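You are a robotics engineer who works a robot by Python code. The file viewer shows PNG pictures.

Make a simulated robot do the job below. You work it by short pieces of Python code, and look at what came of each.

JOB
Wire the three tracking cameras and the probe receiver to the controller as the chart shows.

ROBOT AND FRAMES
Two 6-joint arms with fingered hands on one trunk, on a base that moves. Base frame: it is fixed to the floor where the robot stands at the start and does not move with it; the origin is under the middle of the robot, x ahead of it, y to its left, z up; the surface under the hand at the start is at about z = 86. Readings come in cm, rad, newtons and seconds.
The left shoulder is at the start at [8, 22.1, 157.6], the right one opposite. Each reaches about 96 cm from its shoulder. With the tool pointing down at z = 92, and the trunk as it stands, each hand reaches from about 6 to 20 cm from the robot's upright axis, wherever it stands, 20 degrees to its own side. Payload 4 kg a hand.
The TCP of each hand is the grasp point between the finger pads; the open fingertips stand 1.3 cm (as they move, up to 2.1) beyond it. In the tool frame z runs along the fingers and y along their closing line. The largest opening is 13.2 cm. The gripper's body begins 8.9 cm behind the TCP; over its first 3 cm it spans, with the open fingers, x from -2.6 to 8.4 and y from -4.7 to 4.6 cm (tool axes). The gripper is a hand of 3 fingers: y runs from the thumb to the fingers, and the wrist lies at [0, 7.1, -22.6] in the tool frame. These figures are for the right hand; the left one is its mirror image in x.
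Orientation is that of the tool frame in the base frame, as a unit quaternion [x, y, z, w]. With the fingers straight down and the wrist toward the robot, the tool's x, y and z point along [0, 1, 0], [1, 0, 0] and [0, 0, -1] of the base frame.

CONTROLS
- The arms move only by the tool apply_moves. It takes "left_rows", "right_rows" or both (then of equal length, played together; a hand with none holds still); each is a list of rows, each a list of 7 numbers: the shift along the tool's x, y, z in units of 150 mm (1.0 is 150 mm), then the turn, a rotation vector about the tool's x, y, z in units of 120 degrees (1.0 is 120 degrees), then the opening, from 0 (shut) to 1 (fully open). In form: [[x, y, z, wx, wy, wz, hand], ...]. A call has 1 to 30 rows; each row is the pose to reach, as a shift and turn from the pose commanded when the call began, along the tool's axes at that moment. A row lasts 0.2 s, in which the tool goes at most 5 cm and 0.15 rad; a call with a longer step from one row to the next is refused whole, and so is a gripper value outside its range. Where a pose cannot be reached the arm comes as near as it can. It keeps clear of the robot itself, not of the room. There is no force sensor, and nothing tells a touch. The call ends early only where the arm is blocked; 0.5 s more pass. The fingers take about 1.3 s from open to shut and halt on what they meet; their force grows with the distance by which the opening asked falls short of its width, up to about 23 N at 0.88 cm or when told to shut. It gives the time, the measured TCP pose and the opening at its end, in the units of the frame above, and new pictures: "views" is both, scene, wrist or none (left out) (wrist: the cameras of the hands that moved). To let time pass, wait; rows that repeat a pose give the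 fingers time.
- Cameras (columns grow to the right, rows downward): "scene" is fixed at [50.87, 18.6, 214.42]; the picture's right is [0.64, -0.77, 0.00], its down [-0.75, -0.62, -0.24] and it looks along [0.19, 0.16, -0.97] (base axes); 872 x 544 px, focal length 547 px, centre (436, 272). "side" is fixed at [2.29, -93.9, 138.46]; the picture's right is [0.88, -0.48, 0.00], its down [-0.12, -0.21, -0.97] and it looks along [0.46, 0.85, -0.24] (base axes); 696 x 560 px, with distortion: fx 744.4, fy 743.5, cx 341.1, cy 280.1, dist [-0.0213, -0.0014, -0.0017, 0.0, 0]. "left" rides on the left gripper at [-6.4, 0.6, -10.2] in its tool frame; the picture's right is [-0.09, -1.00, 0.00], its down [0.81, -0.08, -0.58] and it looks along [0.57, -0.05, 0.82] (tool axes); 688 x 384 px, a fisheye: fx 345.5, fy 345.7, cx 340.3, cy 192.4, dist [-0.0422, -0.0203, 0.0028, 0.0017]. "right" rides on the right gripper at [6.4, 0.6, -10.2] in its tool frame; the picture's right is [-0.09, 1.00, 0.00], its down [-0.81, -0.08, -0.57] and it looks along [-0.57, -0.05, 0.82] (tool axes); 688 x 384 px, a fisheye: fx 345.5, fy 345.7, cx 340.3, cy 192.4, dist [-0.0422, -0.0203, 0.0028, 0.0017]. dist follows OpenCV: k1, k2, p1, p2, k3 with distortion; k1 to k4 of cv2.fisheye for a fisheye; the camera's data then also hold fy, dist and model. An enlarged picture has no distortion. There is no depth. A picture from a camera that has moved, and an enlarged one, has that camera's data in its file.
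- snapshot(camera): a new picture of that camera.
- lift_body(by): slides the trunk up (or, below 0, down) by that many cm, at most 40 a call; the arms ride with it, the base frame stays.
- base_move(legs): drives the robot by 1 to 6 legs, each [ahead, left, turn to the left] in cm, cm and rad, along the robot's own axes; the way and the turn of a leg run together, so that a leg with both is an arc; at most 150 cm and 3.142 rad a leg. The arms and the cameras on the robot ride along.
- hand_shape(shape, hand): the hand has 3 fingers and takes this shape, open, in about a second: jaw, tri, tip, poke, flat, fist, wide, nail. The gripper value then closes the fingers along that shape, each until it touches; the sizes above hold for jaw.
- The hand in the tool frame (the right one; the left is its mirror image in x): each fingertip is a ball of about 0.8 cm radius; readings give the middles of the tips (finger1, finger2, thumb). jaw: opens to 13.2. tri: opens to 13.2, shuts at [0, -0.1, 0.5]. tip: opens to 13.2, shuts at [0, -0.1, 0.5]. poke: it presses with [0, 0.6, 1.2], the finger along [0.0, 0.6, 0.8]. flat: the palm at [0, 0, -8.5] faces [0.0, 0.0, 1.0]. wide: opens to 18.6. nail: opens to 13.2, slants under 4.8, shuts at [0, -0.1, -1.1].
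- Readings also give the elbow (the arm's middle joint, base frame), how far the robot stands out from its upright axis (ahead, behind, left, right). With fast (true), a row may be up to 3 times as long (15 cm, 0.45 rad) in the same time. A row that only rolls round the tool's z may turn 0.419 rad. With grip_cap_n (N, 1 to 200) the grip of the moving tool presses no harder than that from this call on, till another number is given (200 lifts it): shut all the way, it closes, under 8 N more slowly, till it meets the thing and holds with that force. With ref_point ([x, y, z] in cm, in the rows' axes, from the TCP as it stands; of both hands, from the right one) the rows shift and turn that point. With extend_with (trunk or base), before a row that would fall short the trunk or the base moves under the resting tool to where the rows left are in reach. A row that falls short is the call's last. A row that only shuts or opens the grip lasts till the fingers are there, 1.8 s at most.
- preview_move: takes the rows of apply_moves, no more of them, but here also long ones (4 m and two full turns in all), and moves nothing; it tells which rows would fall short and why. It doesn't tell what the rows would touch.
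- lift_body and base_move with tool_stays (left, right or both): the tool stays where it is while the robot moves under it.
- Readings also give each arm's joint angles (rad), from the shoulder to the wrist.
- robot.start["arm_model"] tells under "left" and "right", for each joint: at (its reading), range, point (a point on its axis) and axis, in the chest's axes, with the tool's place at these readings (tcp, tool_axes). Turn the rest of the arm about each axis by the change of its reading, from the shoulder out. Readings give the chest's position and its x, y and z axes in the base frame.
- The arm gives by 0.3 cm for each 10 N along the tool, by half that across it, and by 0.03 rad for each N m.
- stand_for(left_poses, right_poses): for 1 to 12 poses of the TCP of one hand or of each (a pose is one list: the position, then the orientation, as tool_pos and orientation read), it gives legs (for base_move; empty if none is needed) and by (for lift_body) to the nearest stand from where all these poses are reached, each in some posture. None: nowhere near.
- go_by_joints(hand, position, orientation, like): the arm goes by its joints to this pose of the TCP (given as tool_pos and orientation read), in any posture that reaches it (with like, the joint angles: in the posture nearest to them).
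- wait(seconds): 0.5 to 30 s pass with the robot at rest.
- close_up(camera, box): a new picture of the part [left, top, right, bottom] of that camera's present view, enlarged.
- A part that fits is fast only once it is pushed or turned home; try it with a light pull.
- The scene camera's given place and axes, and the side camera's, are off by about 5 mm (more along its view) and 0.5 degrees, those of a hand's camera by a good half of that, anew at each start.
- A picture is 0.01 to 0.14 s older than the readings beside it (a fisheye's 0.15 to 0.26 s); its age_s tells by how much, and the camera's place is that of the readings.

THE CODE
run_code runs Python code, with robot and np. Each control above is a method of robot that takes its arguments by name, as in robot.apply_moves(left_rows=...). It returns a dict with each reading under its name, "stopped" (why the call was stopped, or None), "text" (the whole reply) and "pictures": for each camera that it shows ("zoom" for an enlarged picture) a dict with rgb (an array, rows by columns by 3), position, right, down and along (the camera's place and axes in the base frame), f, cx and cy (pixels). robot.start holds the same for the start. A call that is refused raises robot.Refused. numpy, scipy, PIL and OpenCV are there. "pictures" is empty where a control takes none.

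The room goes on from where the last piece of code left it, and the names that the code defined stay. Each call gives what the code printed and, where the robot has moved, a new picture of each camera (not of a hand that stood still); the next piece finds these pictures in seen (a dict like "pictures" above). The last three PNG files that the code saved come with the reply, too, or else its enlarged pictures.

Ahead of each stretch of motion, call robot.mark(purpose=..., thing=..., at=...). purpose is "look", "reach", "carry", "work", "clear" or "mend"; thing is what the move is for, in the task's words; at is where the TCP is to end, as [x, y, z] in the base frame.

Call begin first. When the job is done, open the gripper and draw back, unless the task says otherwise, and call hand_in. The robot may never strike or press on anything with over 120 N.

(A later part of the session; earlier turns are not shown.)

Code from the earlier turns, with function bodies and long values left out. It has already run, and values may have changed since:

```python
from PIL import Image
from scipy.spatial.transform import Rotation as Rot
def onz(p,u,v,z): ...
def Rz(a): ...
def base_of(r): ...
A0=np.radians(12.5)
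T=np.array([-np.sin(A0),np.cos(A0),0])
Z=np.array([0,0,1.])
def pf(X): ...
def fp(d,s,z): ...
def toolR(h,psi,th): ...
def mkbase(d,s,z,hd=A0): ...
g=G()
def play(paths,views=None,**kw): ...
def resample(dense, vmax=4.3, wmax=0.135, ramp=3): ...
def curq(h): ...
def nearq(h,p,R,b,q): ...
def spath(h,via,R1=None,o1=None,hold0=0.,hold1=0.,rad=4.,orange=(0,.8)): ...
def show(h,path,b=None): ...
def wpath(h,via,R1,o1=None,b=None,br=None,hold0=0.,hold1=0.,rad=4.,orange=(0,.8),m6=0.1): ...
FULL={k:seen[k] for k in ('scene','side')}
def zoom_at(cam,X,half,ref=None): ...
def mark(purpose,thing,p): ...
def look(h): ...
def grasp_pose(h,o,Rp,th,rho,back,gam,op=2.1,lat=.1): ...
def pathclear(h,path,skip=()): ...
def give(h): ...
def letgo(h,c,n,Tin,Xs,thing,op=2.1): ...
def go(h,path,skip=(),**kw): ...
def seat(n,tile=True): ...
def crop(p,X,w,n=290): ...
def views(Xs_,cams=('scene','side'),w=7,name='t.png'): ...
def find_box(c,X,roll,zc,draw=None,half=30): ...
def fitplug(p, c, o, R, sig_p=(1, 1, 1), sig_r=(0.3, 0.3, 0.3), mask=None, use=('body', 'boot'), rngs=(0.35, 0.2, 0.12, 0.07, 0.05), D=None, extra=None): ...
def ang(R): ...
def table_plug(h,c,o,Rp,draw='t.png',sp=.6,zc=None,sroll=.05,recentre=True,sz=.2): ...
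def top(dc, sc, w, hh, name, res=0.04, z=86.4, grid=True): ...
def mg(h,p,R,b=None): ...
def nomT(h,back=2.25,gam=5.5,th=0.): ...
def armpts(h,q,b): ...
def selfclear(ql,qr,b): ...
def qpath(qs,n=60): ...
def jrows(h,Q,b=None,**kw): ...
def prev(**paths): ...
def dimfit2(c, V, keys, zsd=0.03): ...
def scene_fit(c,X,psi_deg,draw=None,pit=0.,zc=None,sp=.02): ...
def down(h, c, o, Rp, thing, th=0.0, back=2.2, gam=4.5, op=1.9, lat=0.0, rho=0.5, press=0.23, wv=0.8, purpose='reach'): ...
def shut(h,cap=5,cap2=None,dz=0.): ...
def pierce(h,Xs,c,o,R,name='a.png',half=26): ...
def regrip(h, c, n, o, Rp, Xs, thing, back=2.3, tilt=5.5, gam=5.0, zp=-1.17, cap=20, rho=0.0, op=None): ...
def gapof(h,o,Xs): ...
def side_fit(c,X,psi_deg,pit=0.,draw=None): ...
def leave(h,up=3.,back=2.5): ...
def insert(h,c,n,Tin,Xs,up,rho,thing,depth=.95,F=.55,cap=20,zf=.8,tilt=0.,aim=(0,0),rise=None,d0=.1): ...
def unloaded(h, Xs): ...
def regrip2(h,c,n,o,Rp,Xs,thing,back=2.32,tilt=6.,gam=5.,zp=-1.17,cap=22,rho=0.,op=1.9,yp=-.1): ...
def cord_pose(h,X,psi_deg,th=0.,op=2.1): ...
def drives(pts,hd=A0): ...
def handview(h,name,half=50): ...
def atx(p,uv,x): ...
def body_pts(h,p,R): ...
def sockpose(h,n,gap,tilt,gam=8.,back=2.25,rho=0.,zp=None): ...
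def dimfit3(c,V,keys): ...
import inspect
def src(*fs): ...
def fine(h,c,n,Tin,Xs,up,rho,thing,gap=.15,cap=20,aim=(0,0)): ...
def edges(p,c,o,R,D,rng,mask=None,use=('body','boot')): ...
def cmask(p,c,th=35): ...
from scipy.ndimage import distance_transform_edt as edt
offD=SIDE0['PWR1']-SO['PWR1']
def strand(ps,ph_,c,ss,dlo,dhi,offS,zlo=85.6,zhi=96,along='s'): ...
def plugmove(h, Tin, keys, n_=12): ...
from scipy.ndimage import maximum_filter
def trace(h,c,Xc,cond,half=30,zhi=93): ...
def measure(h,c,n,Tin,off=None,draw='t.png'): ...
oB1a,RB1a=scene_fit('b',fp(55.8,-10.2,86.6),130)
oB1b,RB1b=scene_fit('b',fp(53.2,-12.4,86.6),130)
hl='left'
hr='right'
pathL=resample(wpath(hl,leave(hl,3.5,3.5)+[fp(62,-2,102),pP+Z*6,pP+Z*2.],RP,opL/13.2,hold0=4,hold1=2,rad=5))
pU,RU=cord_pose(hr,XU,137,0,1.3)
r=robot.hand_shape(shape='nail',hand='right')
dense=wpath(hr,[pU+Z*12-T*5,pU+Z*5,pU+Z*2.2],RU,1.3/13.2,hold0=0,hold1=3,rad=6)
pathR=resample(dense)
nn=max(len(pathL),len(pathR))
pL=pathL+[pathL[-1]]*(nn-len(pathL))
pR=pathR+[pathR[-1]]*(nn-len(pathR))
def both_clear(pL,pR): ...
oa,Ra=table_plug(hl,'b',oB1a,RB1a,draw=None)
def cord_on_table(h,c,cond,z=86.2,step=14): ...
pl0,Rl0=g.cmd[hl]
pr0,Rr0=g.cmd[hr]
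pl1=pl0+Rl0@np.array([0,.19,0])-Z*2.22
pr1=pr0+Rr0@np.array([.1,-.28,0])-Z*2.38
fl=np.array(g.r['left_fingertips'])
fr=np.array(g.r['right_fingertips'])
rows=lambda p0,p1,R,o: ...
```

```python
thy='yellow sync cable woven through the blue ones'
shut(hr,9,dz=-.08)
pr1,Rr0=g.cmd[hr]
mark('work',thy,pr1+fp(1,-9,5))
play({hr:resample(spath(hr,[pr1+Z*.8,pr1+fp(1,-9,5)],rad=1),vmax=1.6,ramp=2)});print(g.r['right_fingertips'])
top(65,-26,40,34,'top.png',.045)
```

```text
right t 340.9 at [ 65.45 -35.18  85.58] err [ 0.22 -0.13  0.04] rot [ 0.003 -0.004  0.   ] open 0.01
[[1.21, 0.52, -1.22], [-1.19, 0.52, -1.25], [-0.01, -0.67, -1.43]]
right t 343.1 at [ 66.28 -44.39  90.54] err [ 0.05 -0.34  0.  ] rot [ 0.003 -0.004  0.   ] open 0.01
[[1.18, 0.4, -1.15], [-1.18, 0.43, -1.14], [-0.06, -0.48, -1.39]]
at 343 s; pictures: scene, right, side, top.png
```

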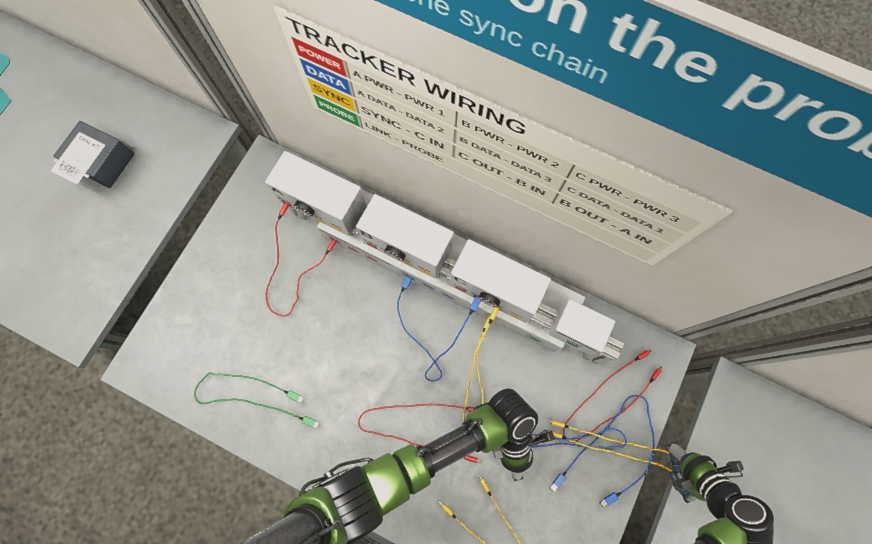

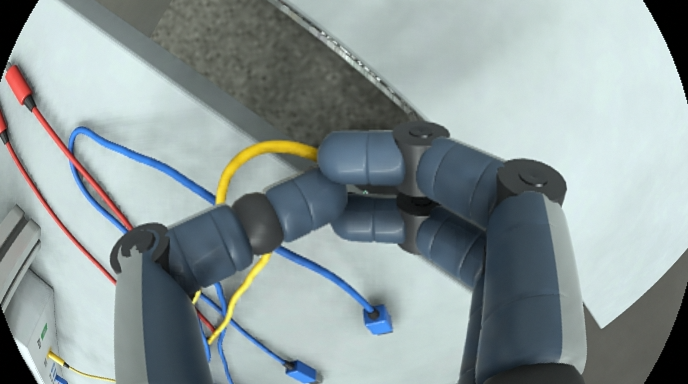

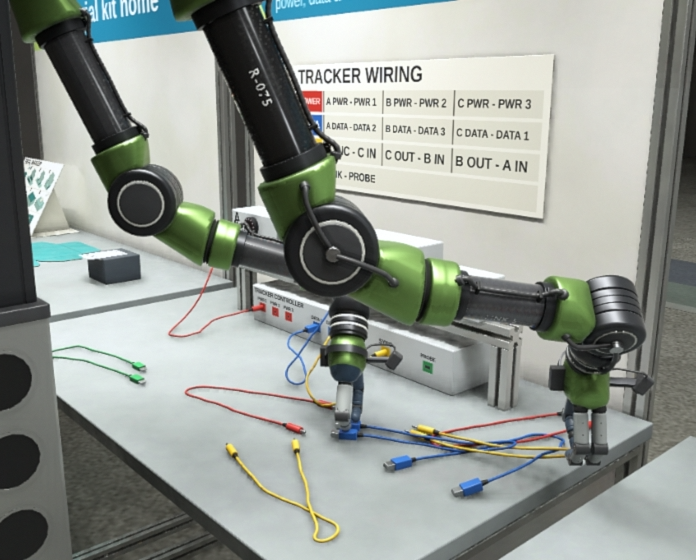

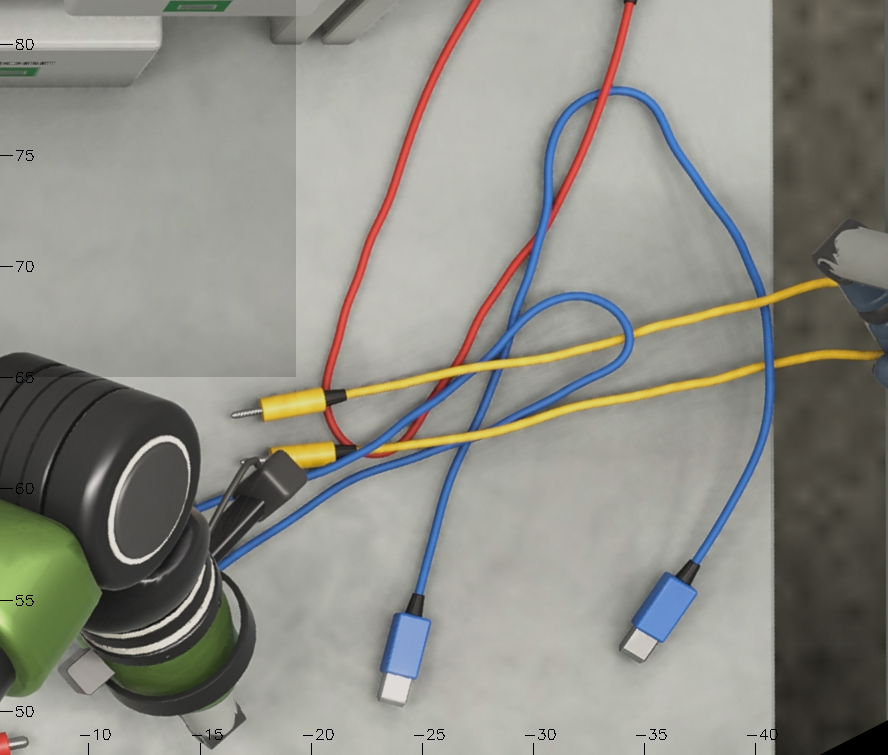

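```python
pr1,Rr1=g.cmd[hr]
Rr2=Rot.from_rotvec(-T*np.radians(35)).as_matrix()@Rz(np.radians(25))@Rr1
print(pf(Rr2[:,2]).round(2))
path=resample(spath(hr,[pr1+fp(0,1,5),pr1+fp(0,3.5,11.5)],Rr2,hold1=3,rad=3),vmax=1.8,ramp=2);show(hr,path)
mark('work',thy,path[-1][0]);go(hr,path)
top(65,-26,40,34,'top.png',.045)
Image.fromarray(zoom_at('side',fp(64,-33,93),95)['rgb']).save('a.png')
```

```text
[ 0.57 -0.   -0.82]
right 9 rows; min margin 0.44 jump 0.12 q end [ 0.73 -0.04  0.    1.69  1.03 -1.56  0.99] tilt max 35 zmin 91.3
right 9 rows; min margin 0.44 jump 0.12 q end [ 0.73 -0.04  0.    1.69  1.03 -1.56  0.99] tilt max 35 zmin 91.3
{'dev': 19.89, 'lens': 40.98, 'plugs': 40.35, 'table': 5.45}
right t 345.5 at [ 66.31 -40.74 101.96] err [ 0.08 -0.19 -0.08] rot [ 0.002  0.    -0.002] open 0.01
at 347 s; pictures: scene, right, side, top.png, a.png
```

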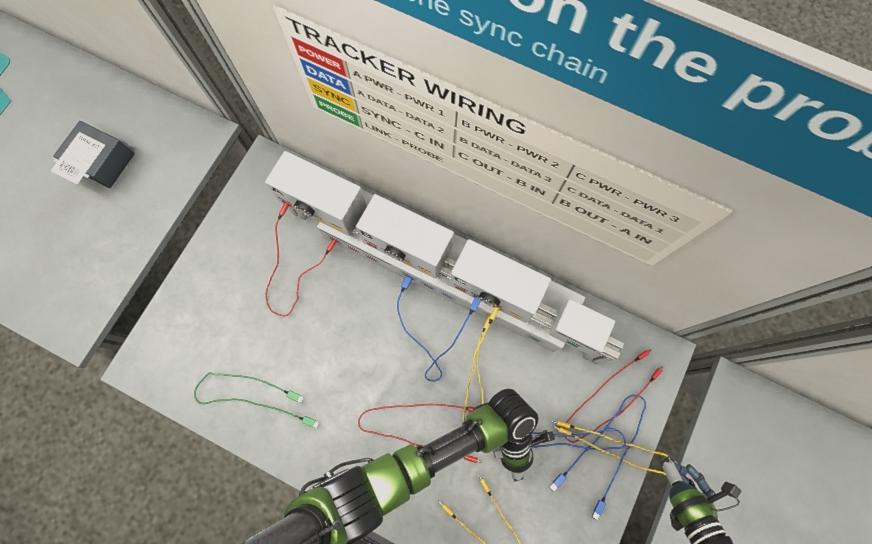

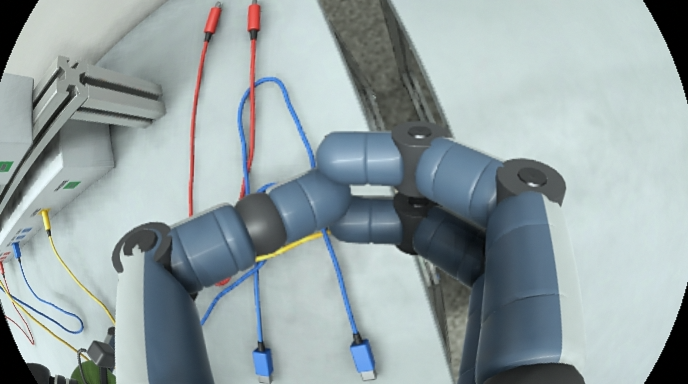

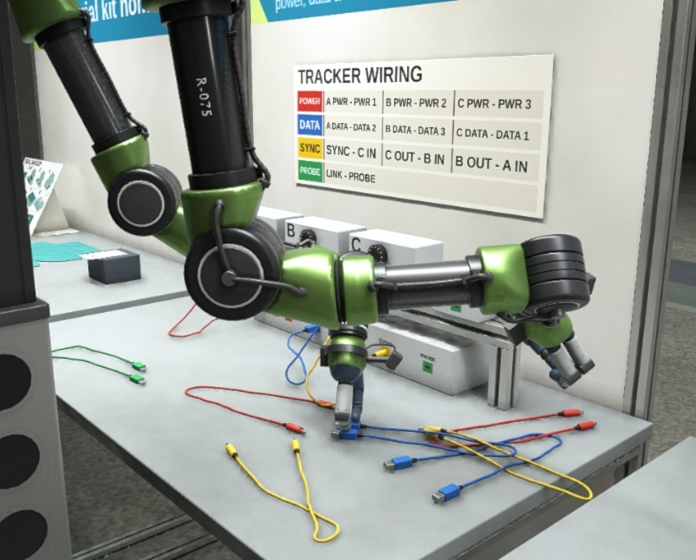

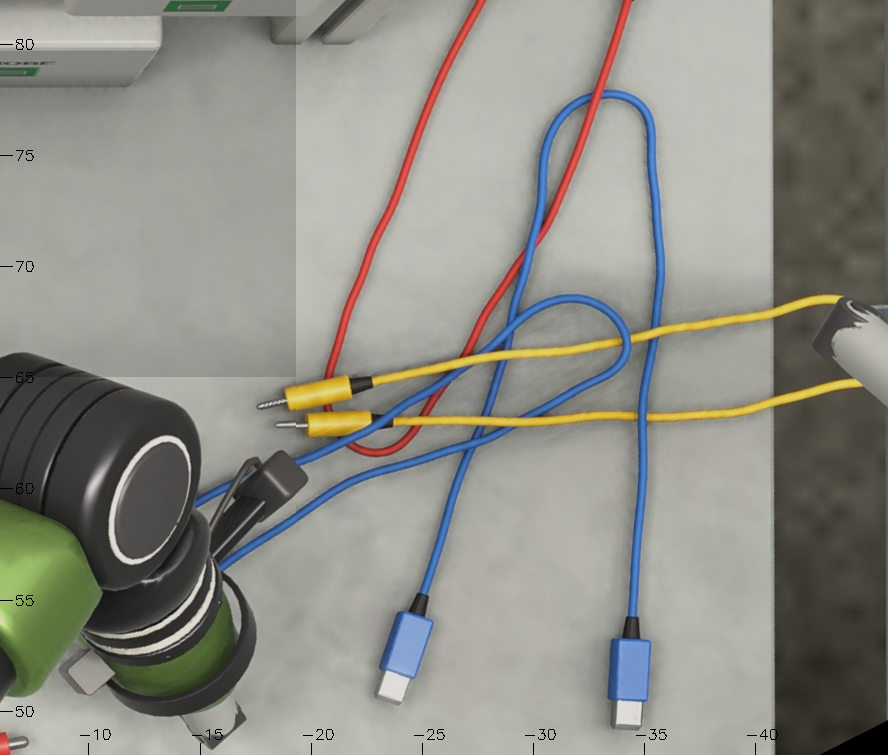

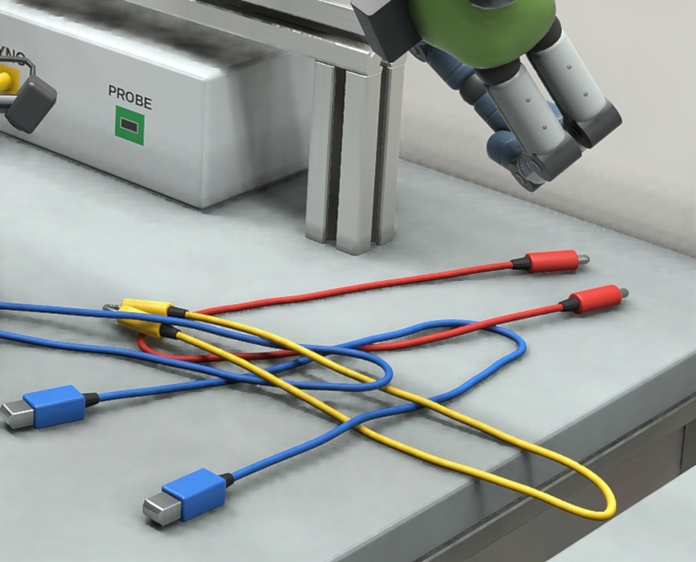

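```python
pd=zoom_at('side',fp(66,-43,86),45);ps=zoom_at('scene',fp(66,-43,86),35)
pdd=dict(pd,position=pd['position']-offD+fp(.3,0,0))
strand(ps,pdd,'y',np.arange(-38,-48.1,-1.),60,72,-fp(.45,-.36,0),zlo=83,zhi=88)
# edges of both tables
for nm,uv in[('own edge',(695,345)),('own edge',(620,540)),('next',(721,357)),('next',(648,540))]:
    print(nm,pf(onz(FULL['scene'],*uv,86)+fp(.45,-.36,0)).round(1))
print(pf(onz(FULL['side'],560,510,86)),pf(onz(FULL['side'],690,450,86)))
```

```text
-38.0 [[[63.5, -38.1, 86.0]], [[67.8, -39.0, 83.6], [67.6, -38.0, 86.3]]]
-39.0 [[[63.6, -39.1, 86.1]], [[68.0, -40.0, 83.6], [67.8, -39.1, 86.2]]]
-40.0 [[[63.8, -40.1, 86.1]], [[68.1, -41.0, 83.7], [67.9, -40.1, 86.1]]]
-41.0 [[[64.1, -41.1, 86.0]], [[68.4, -42.1, 83.6], [68.1, -41.2, 86.0]]]
-42.0 [[[64.4, -42.2, 86.0]], [[68.8, -43.2, 83.4], [68.5, -42.2, 85.8]]]
-43.0 [[[64.6, -43.2, 85.9], [64.5, -42.4, 88.0]], [[69.0, -44.2, 83.4], [68.7, -43.3, 85.6]]]
-44.0 [[[64.9, -44.2, 85.8], [64.7, -43.4, 87.9]]]
-45.0 []
-46.0 []
-47.0 []
-48.0 []
own edge [ 94.8 -40.6  86. ]
own edge [ 47.9 -40.9  86. ]
next [ 94.9 -47.   86. ]
next [ 50.6 -46.2  86. ]
[ 59.796 -46.021  86.   ] [ 89.18  -49.645  86.   ]
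at 347 s; pictures: 1356_zoom.png, 1357_zoom.png
```

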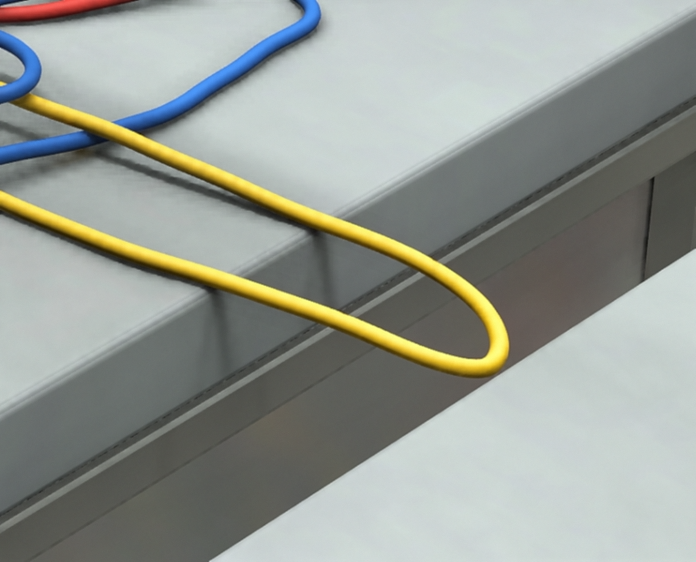

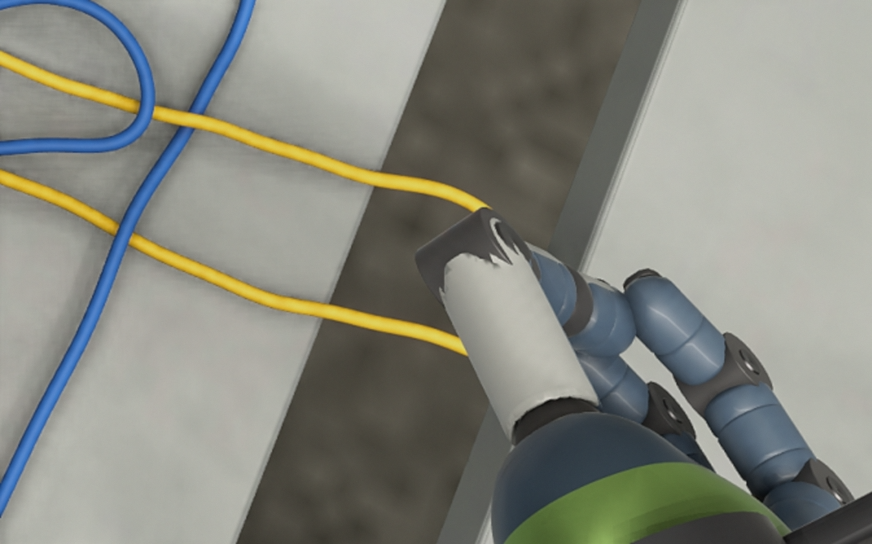

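```python
Xq=fp(68.7,-43.9,85.6)
Rq=toolR(hr,A0+np.radians(92),0);pq=Xq-Rq@np.array([0,-.05,-1.1])-Z*.25
path=resample(wpath(hr,[pq+Z*6,pq+Z*2.4],Rq,1.3/13.2,hold1=1.5,rad=3))
mark('mend',thy,pq);go(hr,path)
look(hr);cord_on_table(hr,'y',lambda x,y:250<x<440 and 60<y<300,z=85.7)
Image.fromarray(zoom_at('side',fp(67,-44,87),30)['rgb']).save('a.png')
```

```text
right 13 rows; min margin 0.46 jump 0.13 q end [ 0.52  0.2   0.    1.1   0.51 -0.75  2.32] tilt max 33 zmin 86.6
{'dev': 18.38, 'lens': 40.99, 'plugs': 40.35, 'table': 0.93}
right t 350.3 at [ 68.72 -44.17  86.6 ] err [ 0.07 -0.27 -0.05] rot [-0.004  0.002 -0.005] open 1.24
(401, 92) [ 66.18 -46.8   85.7 ] [2.4  2.42 0.74]
(415, 95) [ 65.69 -46.68  85.7 ] [2.27 2.9  0.75]
(386, 97) [ 66.69 -46.63  85.7 ] [2.25 1.9  0.74]
(427, 104) [ 65.25 -46.34  85.7 ] [1.92 3.33 0.74]
(371, 105) [ 67.21 -46.36  85.7 ] [2.   1.38 0.74]
(360, 114) [ 67.59 -46.05  85.7 ] [1.69 0.98 0.74]
(435, 117) [ 64.93 -45.85  85.7 ] [1.41 3.63 0.74]
(350, 125) [ 67.95 -45.65  85.7 ] [1.31 0.61 0.73]
(342, 138) [ 68.26 -45.16  85.7 ] [0.83 0.28 0.73]
(337, 152) [ 68.48 -44.61  85.7 ] [0.29 0.05 0.73]
(335, 166) [ 68.59 -44.03  85.7 ] [-0.29 -0.08  0.72]
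(336, 180) [ 68.6  -43.41  85.7 ] [-0.91 -0.1   0.72]
(338, 194) [ 68.56 -42.76  85.7 ] [-1.56 -0.09  0.72]
(343, 208) [ 68.41 -42.06  85.7 ] [-2.27  0.04  0.71]
(349, 221) [ 68.2  -41.37  85.7 ] [-2.97  0.23  0.71]
(355, 234) [ 67.98 -40.63  85.7 ] [-3.71  0.43  0.71]
(360, 248) [ 67.78 -39.78  85.7 ] [-4.57  0.59  0.7 ]
(364, 262) [ 67.62 -38.85  85.7 ] [-5.5   0.73  0.7 ]
(367, 276) [ 67.49 -37.85  85.7 ] [-6.5   0.83  0.69]
(371, 290) [ 67.29 -36.74  85.7 ] [-7.62  0.99  0.69]
at 350 s; pictures: scene, right, side, a.png
```

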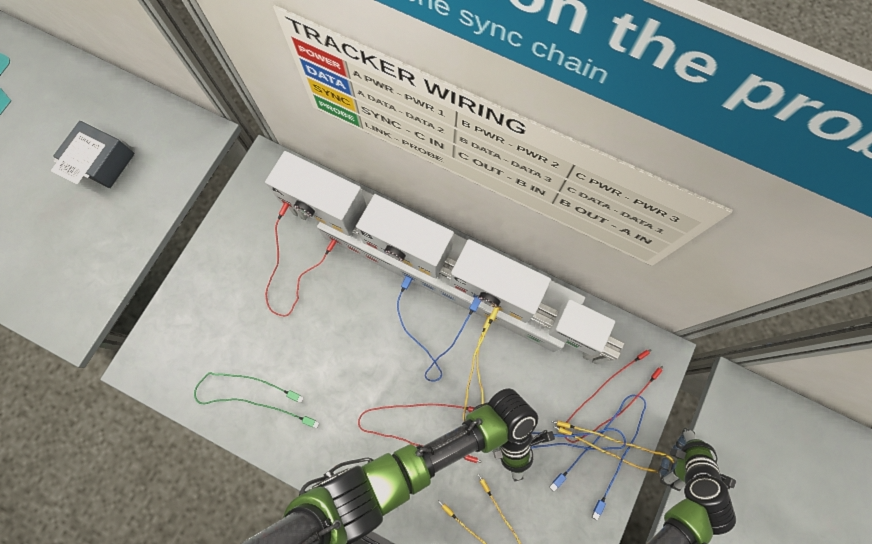

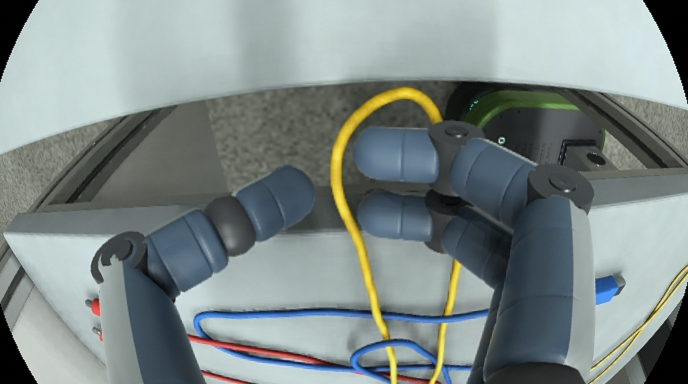

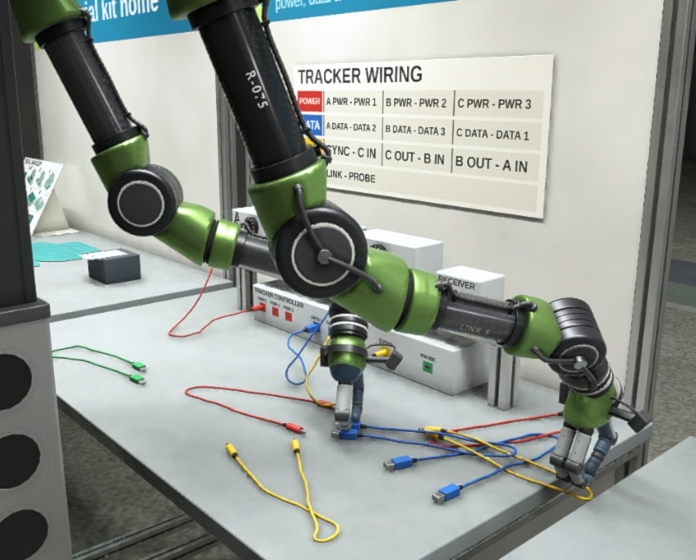

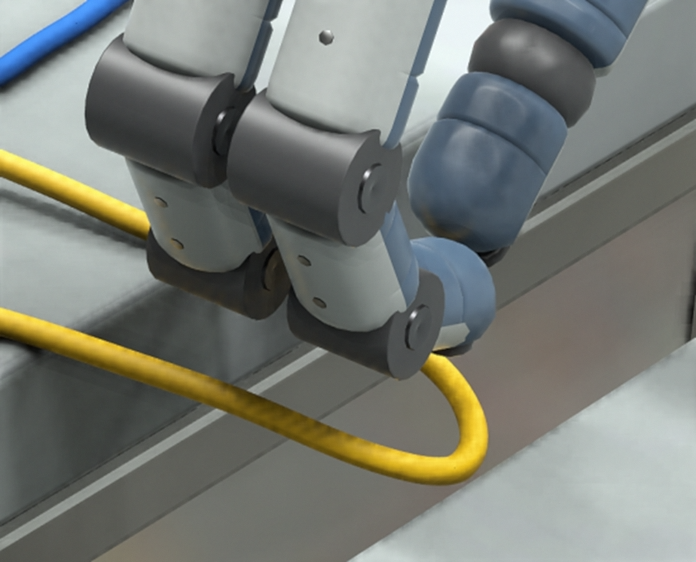

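```python
pr0,Rr0=g.cmd[hr];Xc_=pr0+Rr0@np.array([-.4,.22,-1.1])-Z*2.15
Rq2=Rot.from_rotvec(T*np.radians(8)).as_matrix()@Rr0;print(pf(Rq2[:,1]).round(2))
pq2=Xc_-Rq2@np.array([0,0,-1.1])
path=resample(spath(hr,[pq2+Z*1.2,pq2],Rq2,hold1=1,rad=.6),vmax=.9,wmax=.1,ramp=2)
play({hr:path+[(pq2,Rq2,0.)]},grip_cap_n=10);print(g.r['right_fingertips'])
Image.fromarray(zoom_at('side',fp(67,-44,87),30)['rgb']).save('a.png')
```

```text
[-0.99 -0.03  0.14]
right t 352.6 at [ 68.51 -43.69  84.29] err [ 0.24 -0.18 -0.22] rot [-0.     0.001 -0.004] open 0.01
[[1.21, 0.55, -0.9], [-1.27, 0.46, -0.85], [-0.12, -1.07, -0.94]]
at 353 s; pictures: scene, right, side, a.png
```

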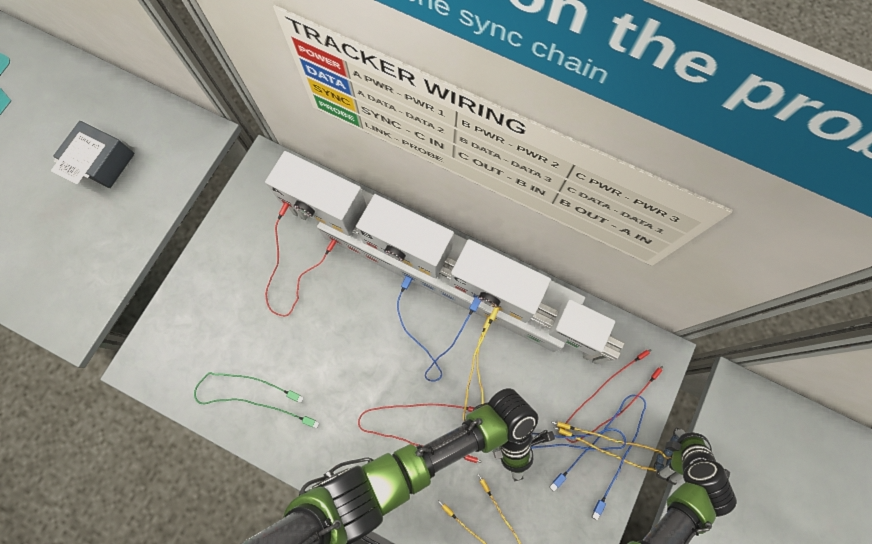

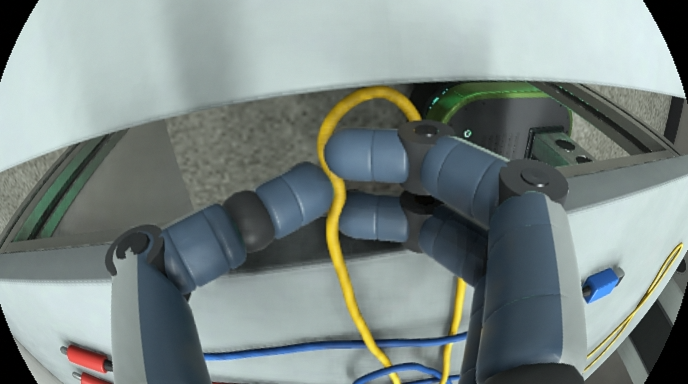

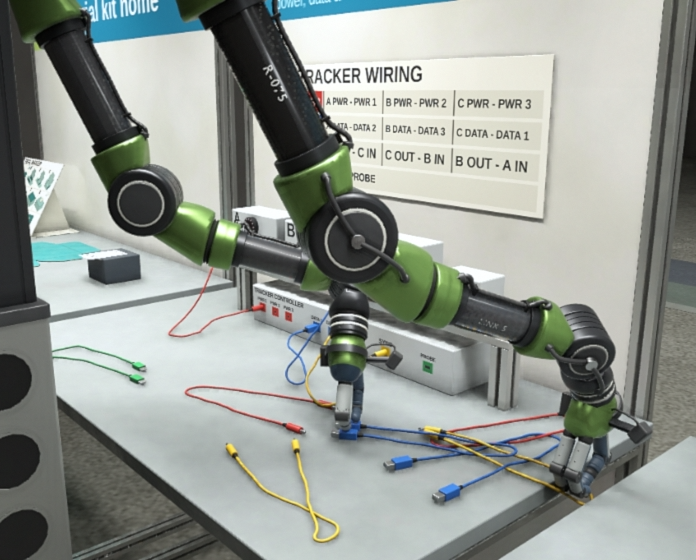

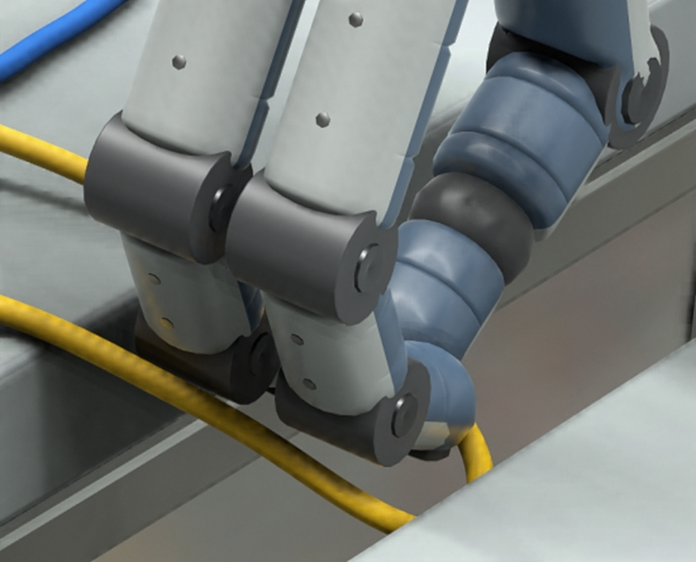

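```python
pr1,Rr1=g.cmd[hr];Rv=toolR(hr,A0+np.radians(100),0)
path=resample(spath(hr,[pr1+fp(0,0,4),fp(67,-42,101)],Rv,hold0=3,rad=3),vmax=2.,ramp=2)
mark('work',thy,path[-1][0]);go(hr,path);print(g.r['right_fingertips'])
top(65,-26,40,34,'top.png',.045)
Image.fromarray(zoom_at('side',fp(64,-33,93),95)['rgb']).save('a.png')
```

```text
right 10 rows; min margin 0.53 jump 0.1 q end [ 0.52  0.09  0.    1.67  0.45 -1.22  2.42] tilt max 8 zmin 85.4
{'dev': 20.84, 'lens': 44.71, 'plugs': 44.67, 'table': -0.41}
right t 355.4 at [ 67.09 -42.11 100.85] err [ 0.09 -0.11 -0.15] rot [0.003 0.003 0.002] open 0.01
[[1.16, 0.58, -1.11], [-1.22, 0.58, -0.98], [-0.04, -0.73, -1.23]]
at 357 s; pictures: scene, right, side, top.png, a.png
```

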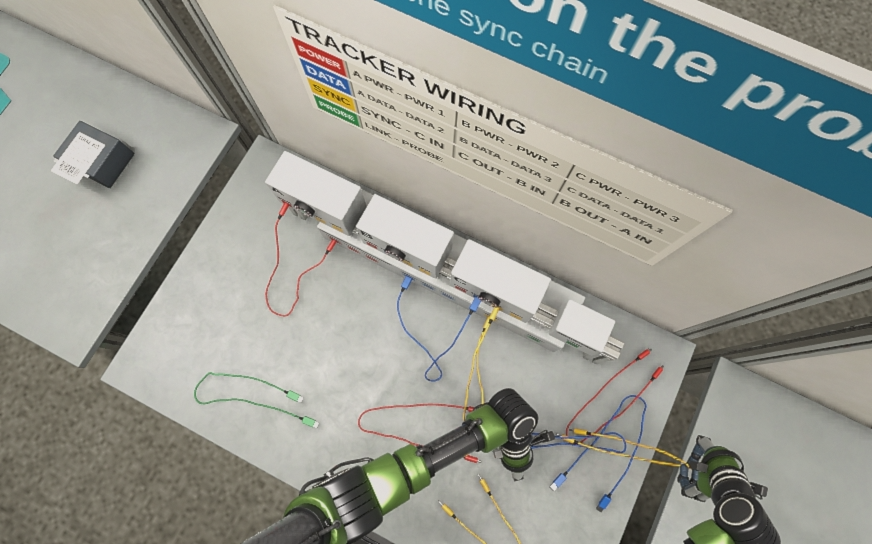

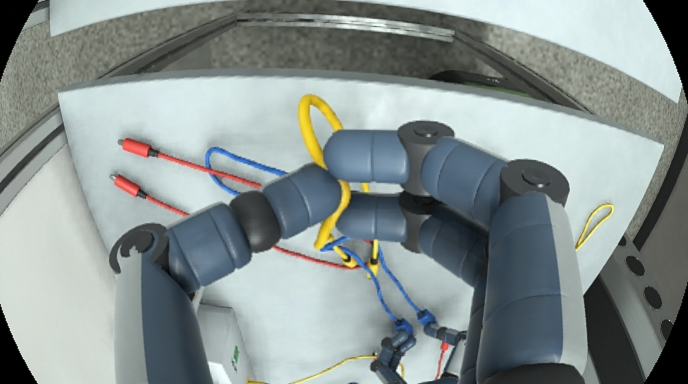

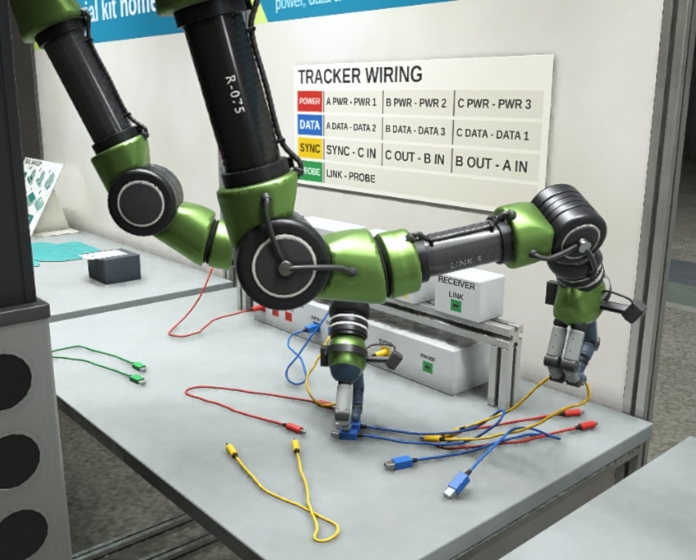

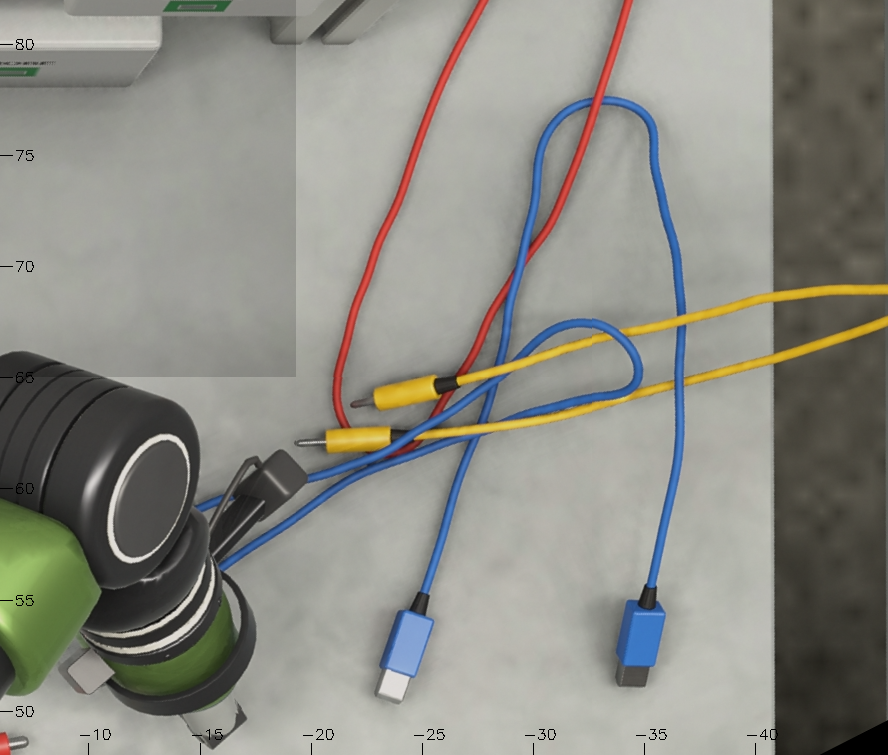

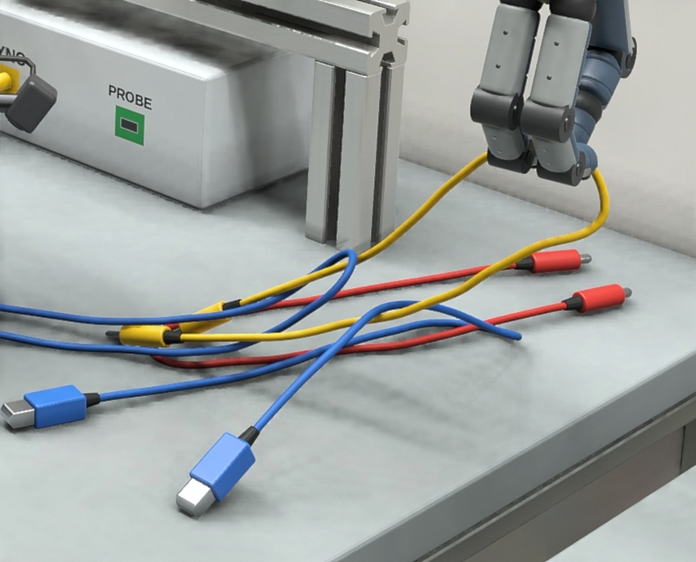

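```python
path=resample(spath(hr,[fp(66.5,-42,110)],rad=3),vmax=2.,ramp=2)
mark('work',thy,path[-1][0]);go(hr,path);print(g.r['right_fingertips'])
top(65,-26,40,34,'top.png',.06)
Image.fromarray(zoom_at('side',fp(64,-31,96),105)['rgb']).save('a.png')
```

```text
right 6 rows; min margin 0.47 jump 0.05 q end [ 0.52  0.13  0.    1.89  0.42 -1.46  2.53] tilt max 0 zmin 101.9
{'dev': 21.21, 'lens': 44.8, 'plugs': 44.78, 'table': 16.18}
right t 359.0 at [ 66.49 -42.27 109.95] err [-0.01 -0.27 -0.05] rot [ 0.003  0.003 -0.001] open 0.01
[[1.21, 0.45, -1.06], [-1.22, 0.58, -0.98], [-0.04, -0.73, -1.23]]
at 360 s; pictures: scene, right, side, top.png, a.png
```

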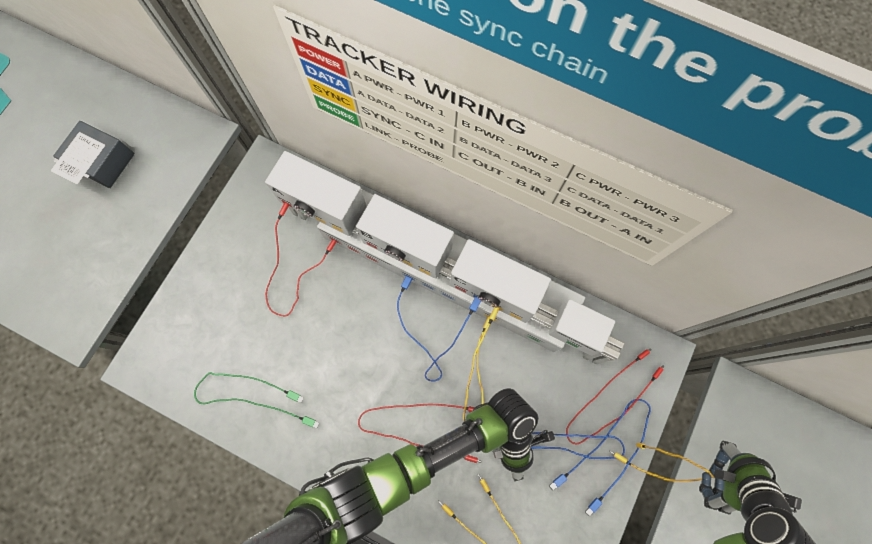

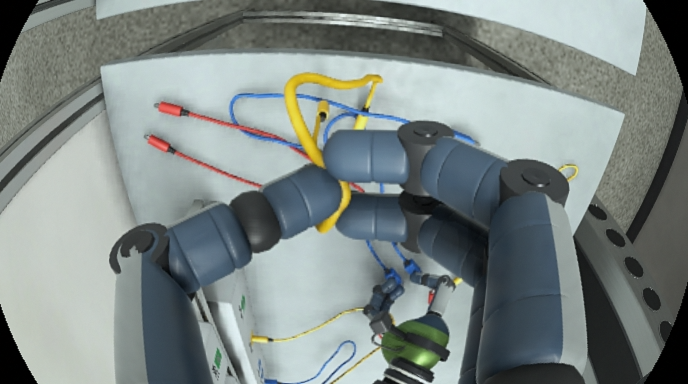

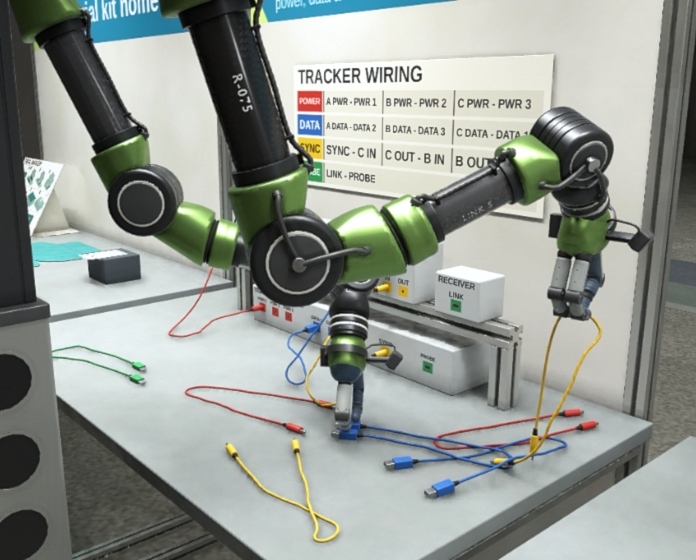

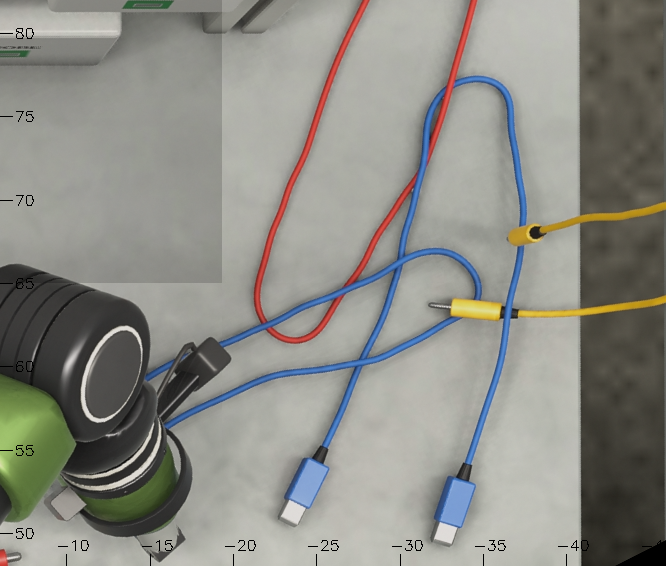

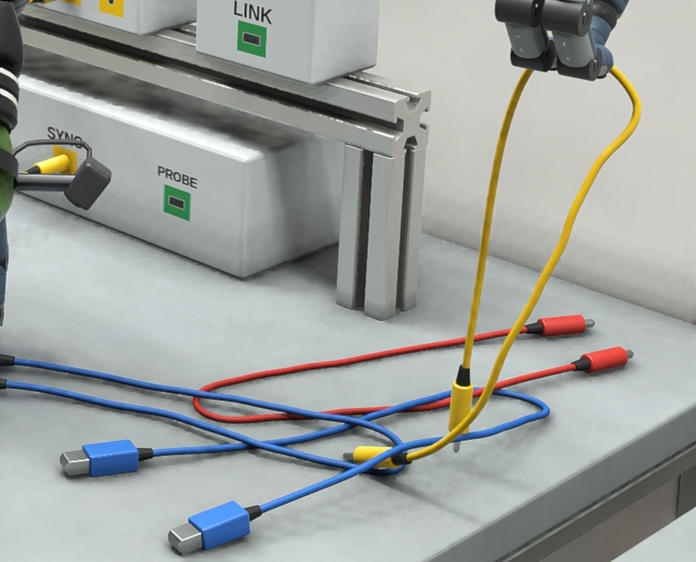

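```python
for uv in[(231,450),(262,487),(308,505),(313,535),(325,541),(339,528),(304,480),(297,446),(55,400),(300,559),(445,559)]: print(uv,pf(onz(FULL['side'],*uv,86.2)+fp(.38,0,0)).round(1))
path=resample(spath(hr,[fp(65,-41,116),fp(61,-39,121.5)],rad=3),vmax=2.,ramp=2)
mark('work',thy,path[-1][0]);go(hr,path);print(g.r['right_fingertips'])
top(65,-26,40,34,'top.png',.06)
```

```text
(231, 450) [37.1 -4.  86.2]
(262, 487) [ 34.3 -16.   86.2]
(308, 505) [ 36.1 -23.7  86.2]
(313, 535) [ 32.3 -29.5  86.2]
(325, 541) [ 32.6 -31.4  86.2]
(339, 528) [ 35.7 -30.4  86.2]
(304, 480) [ 39.8 -18.3  86.2]
(297, 446) [45.4 -9.5 86.2]
(55, 400) [24.  32.2 86.2]
(300, 559) [ 28.1 -32.3  86.2]
(445, 559) [ 40.8 -43.3  86.2]
right 8 rows; min margin 0.2 jump 0.06 q end [ 0.53  0.15  0.    2.26  0.44 -1.81  2.69] tilt max 0 zmin 110.9
{'dev': 24.9, 'lens': 45.56, 'plugs': 46.23, 'table': 25.19}
right t 361.7 at [ 61.06 -39.13 121.26] err [ 0.06 -0.13 -0.24] rot [ 0.003 -0.    -0.001] open 0.01
[[1.21, 0.45, -1.06], [-1.22, 0.58, -0.98], [-0.04, -0.73, -1.23]]
at 363 s; pictures: scene, right, side, top.png
```

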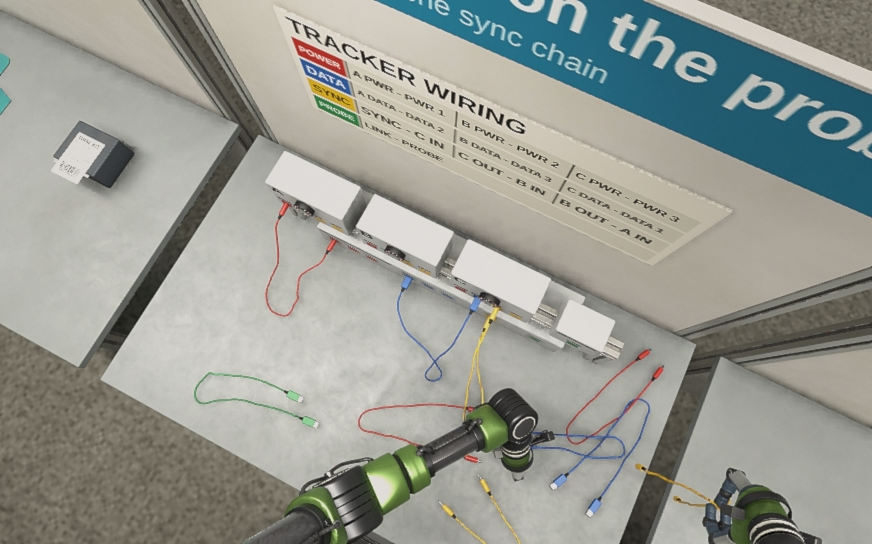

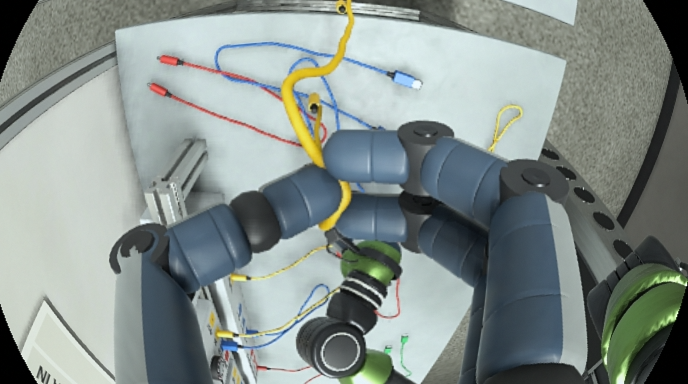

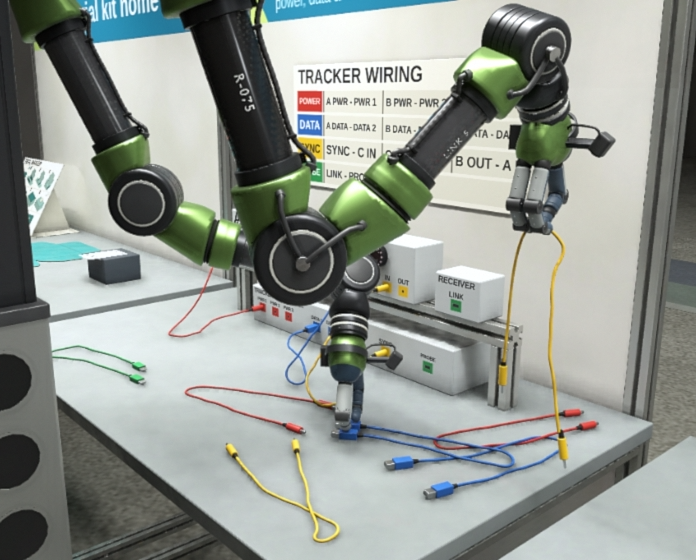

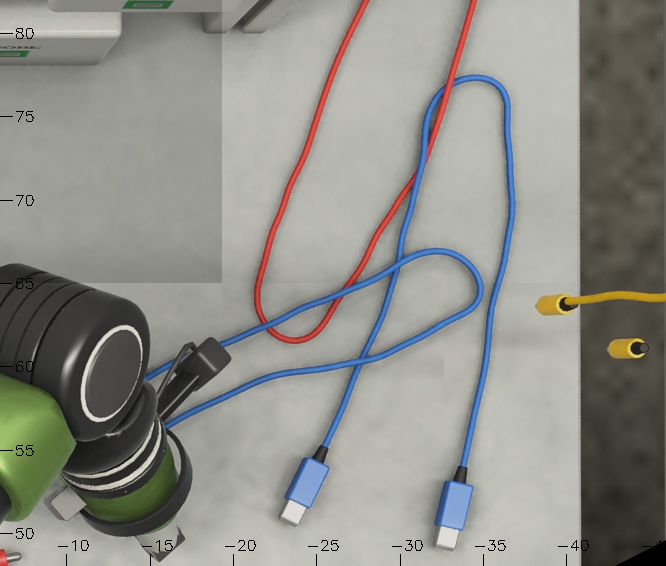

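```python
from scipy.optimize import minimize
def keyR(h,p,q0,R0,b=None,wt=1.,m0=.3,Rw=None):
    b=b or base_of(g.r)
    def cost(w):
        R=Rot.from_rotvec(w).as_matrix()@R0;q,m=nearq(h,p,R,b,q0)
        if q is None: return 1e3
        return 30*max(0,m0-m)**2+wt*(1+R[2,2])*2+.15*((q-q0)[4:]**2).sum()
    s=min((minimize(cost,w0,method='Nelder-Mead',options=dict(xatol=.01,fatol=1e-4,initial_simplex=w0+np.vstack([np.zeros(3),np.eye(3)*.2]))) for w0 in(np.zeros(3),np.array([0,0,.4]))),key=lambda s:s.fun)
    R=Rot.from_rotvec(s.x).as_matrix()@R0;q,m=nearq(h,p,R,b,q0);return R,q,m
q=curq(hr);R=g.cmd[hr][1];keys=[]
for X_,wt in[((53,-38,121.5),.5),((46,-36,120.5),.5),((43,-31,112),.5),((37,-20,98),1),((32,-11,87.3),20)]:
    R,q,m=keyR(hr,fp(*X_),q,R,wt=wt);keys.append((fp(*X_),R));print(X_,q.round(2),round(m,2),'tilt',np.degrees(np.arccos(-R[2,2])).round(0),'heading',np.degrees(np.arctan2(-R[1,0],-R[0,0])-A0).round(0),armpts(hr,q,base_of(g.r))[2].round(0))
```

```text
(53, -38, 121.5) [ 1.01 -0.06  0.    2.3   1.13 -1.74  2.74] 0.26 tilt 33.0 heading 101.0 [  9. -24. 120.]
(46, -36, 120.5) [ 1.38 -0.31  0.    2.31  1.44 -1.75  2.65] 0.26 tilt 50.0 heading 99.0 [  7. -15. 121.]
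(43, -31, 112) [ 1.32 -0.49  0.    2.3   1.19 -1.74  2.45] 0.27 tilt 40.0 heading 91.0 [  5.  -9. 123.]
(37, -20, 98) [ 0.34 -0.74  0.    2.22  0.68 -1.31  1.95] 0.35 tilt 7.0 heading 135.0 [-13. -15. 127.]
(32, -11, 87.3) [-0.5  -0.67  0.    1.87  0.76 -1.    1.66] 0.48 tilt 0.0 heading -176.0 [-10. -32. 126.]
at 363 s; pictures: none, as the robot has not moved
```

```python
pl0,Rl0=g.cmd[hl];th_='blue data cable to DATA 2'
oB1a=oa+Rl0[:,1]*1.1;oB1a[2]=86.63
pg,Rg=grasp_pose(hl,oB1a,Ra,np.radians(4),np.radians(1),2.22,np.radians(8),lat=0.)
mark('reach',th_,pg+Z*2.3)
play({hl:[(pl0+Z*.08,Rl0,g.op[hl]),(pl0+Z*.08,Rl0,3.9/13.2)]})
path=resample(spath(hl,[pl0+Z*1.3,pg+Z*2.4],Rg,2.4/13.2,hold0=.6,rad=.8,orange=(.3,1)),vmax=1.2,ramp=2);go(hl,path)
oa,Ra=table_plug(hl,'b',oB1a,Ra)
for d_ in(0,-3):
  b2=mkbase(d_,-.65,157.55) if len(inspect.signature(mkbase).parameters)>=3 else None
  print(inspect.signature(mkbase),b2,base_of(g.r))
```

```text
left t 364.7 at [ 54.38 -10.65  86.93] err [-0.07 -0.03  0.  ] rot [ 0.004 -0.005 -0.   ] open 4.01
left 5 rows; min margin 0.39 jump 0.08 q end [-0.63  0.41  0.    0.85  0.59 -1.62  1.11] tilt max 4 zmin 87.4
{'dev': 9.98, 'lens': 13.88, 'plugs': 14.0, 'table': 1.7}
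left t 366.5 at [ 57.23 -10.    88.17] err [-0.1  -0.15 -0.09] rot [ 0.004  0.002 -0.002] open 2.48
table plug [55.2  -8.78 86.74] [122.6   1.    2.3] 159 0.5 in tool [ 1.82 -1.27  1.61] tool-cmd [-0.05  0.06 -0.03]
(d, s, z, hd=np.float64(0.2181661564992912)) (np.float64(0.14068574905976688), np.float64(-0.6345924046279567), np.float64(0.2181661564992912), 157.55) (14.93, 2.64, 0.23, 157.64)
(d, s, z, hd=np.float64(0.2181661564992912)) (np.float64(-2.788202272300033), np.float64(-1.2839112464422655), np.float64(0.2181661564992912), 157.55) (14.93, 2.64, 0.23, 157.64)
at 367 s; pictures: scene, left, side, t.png
```

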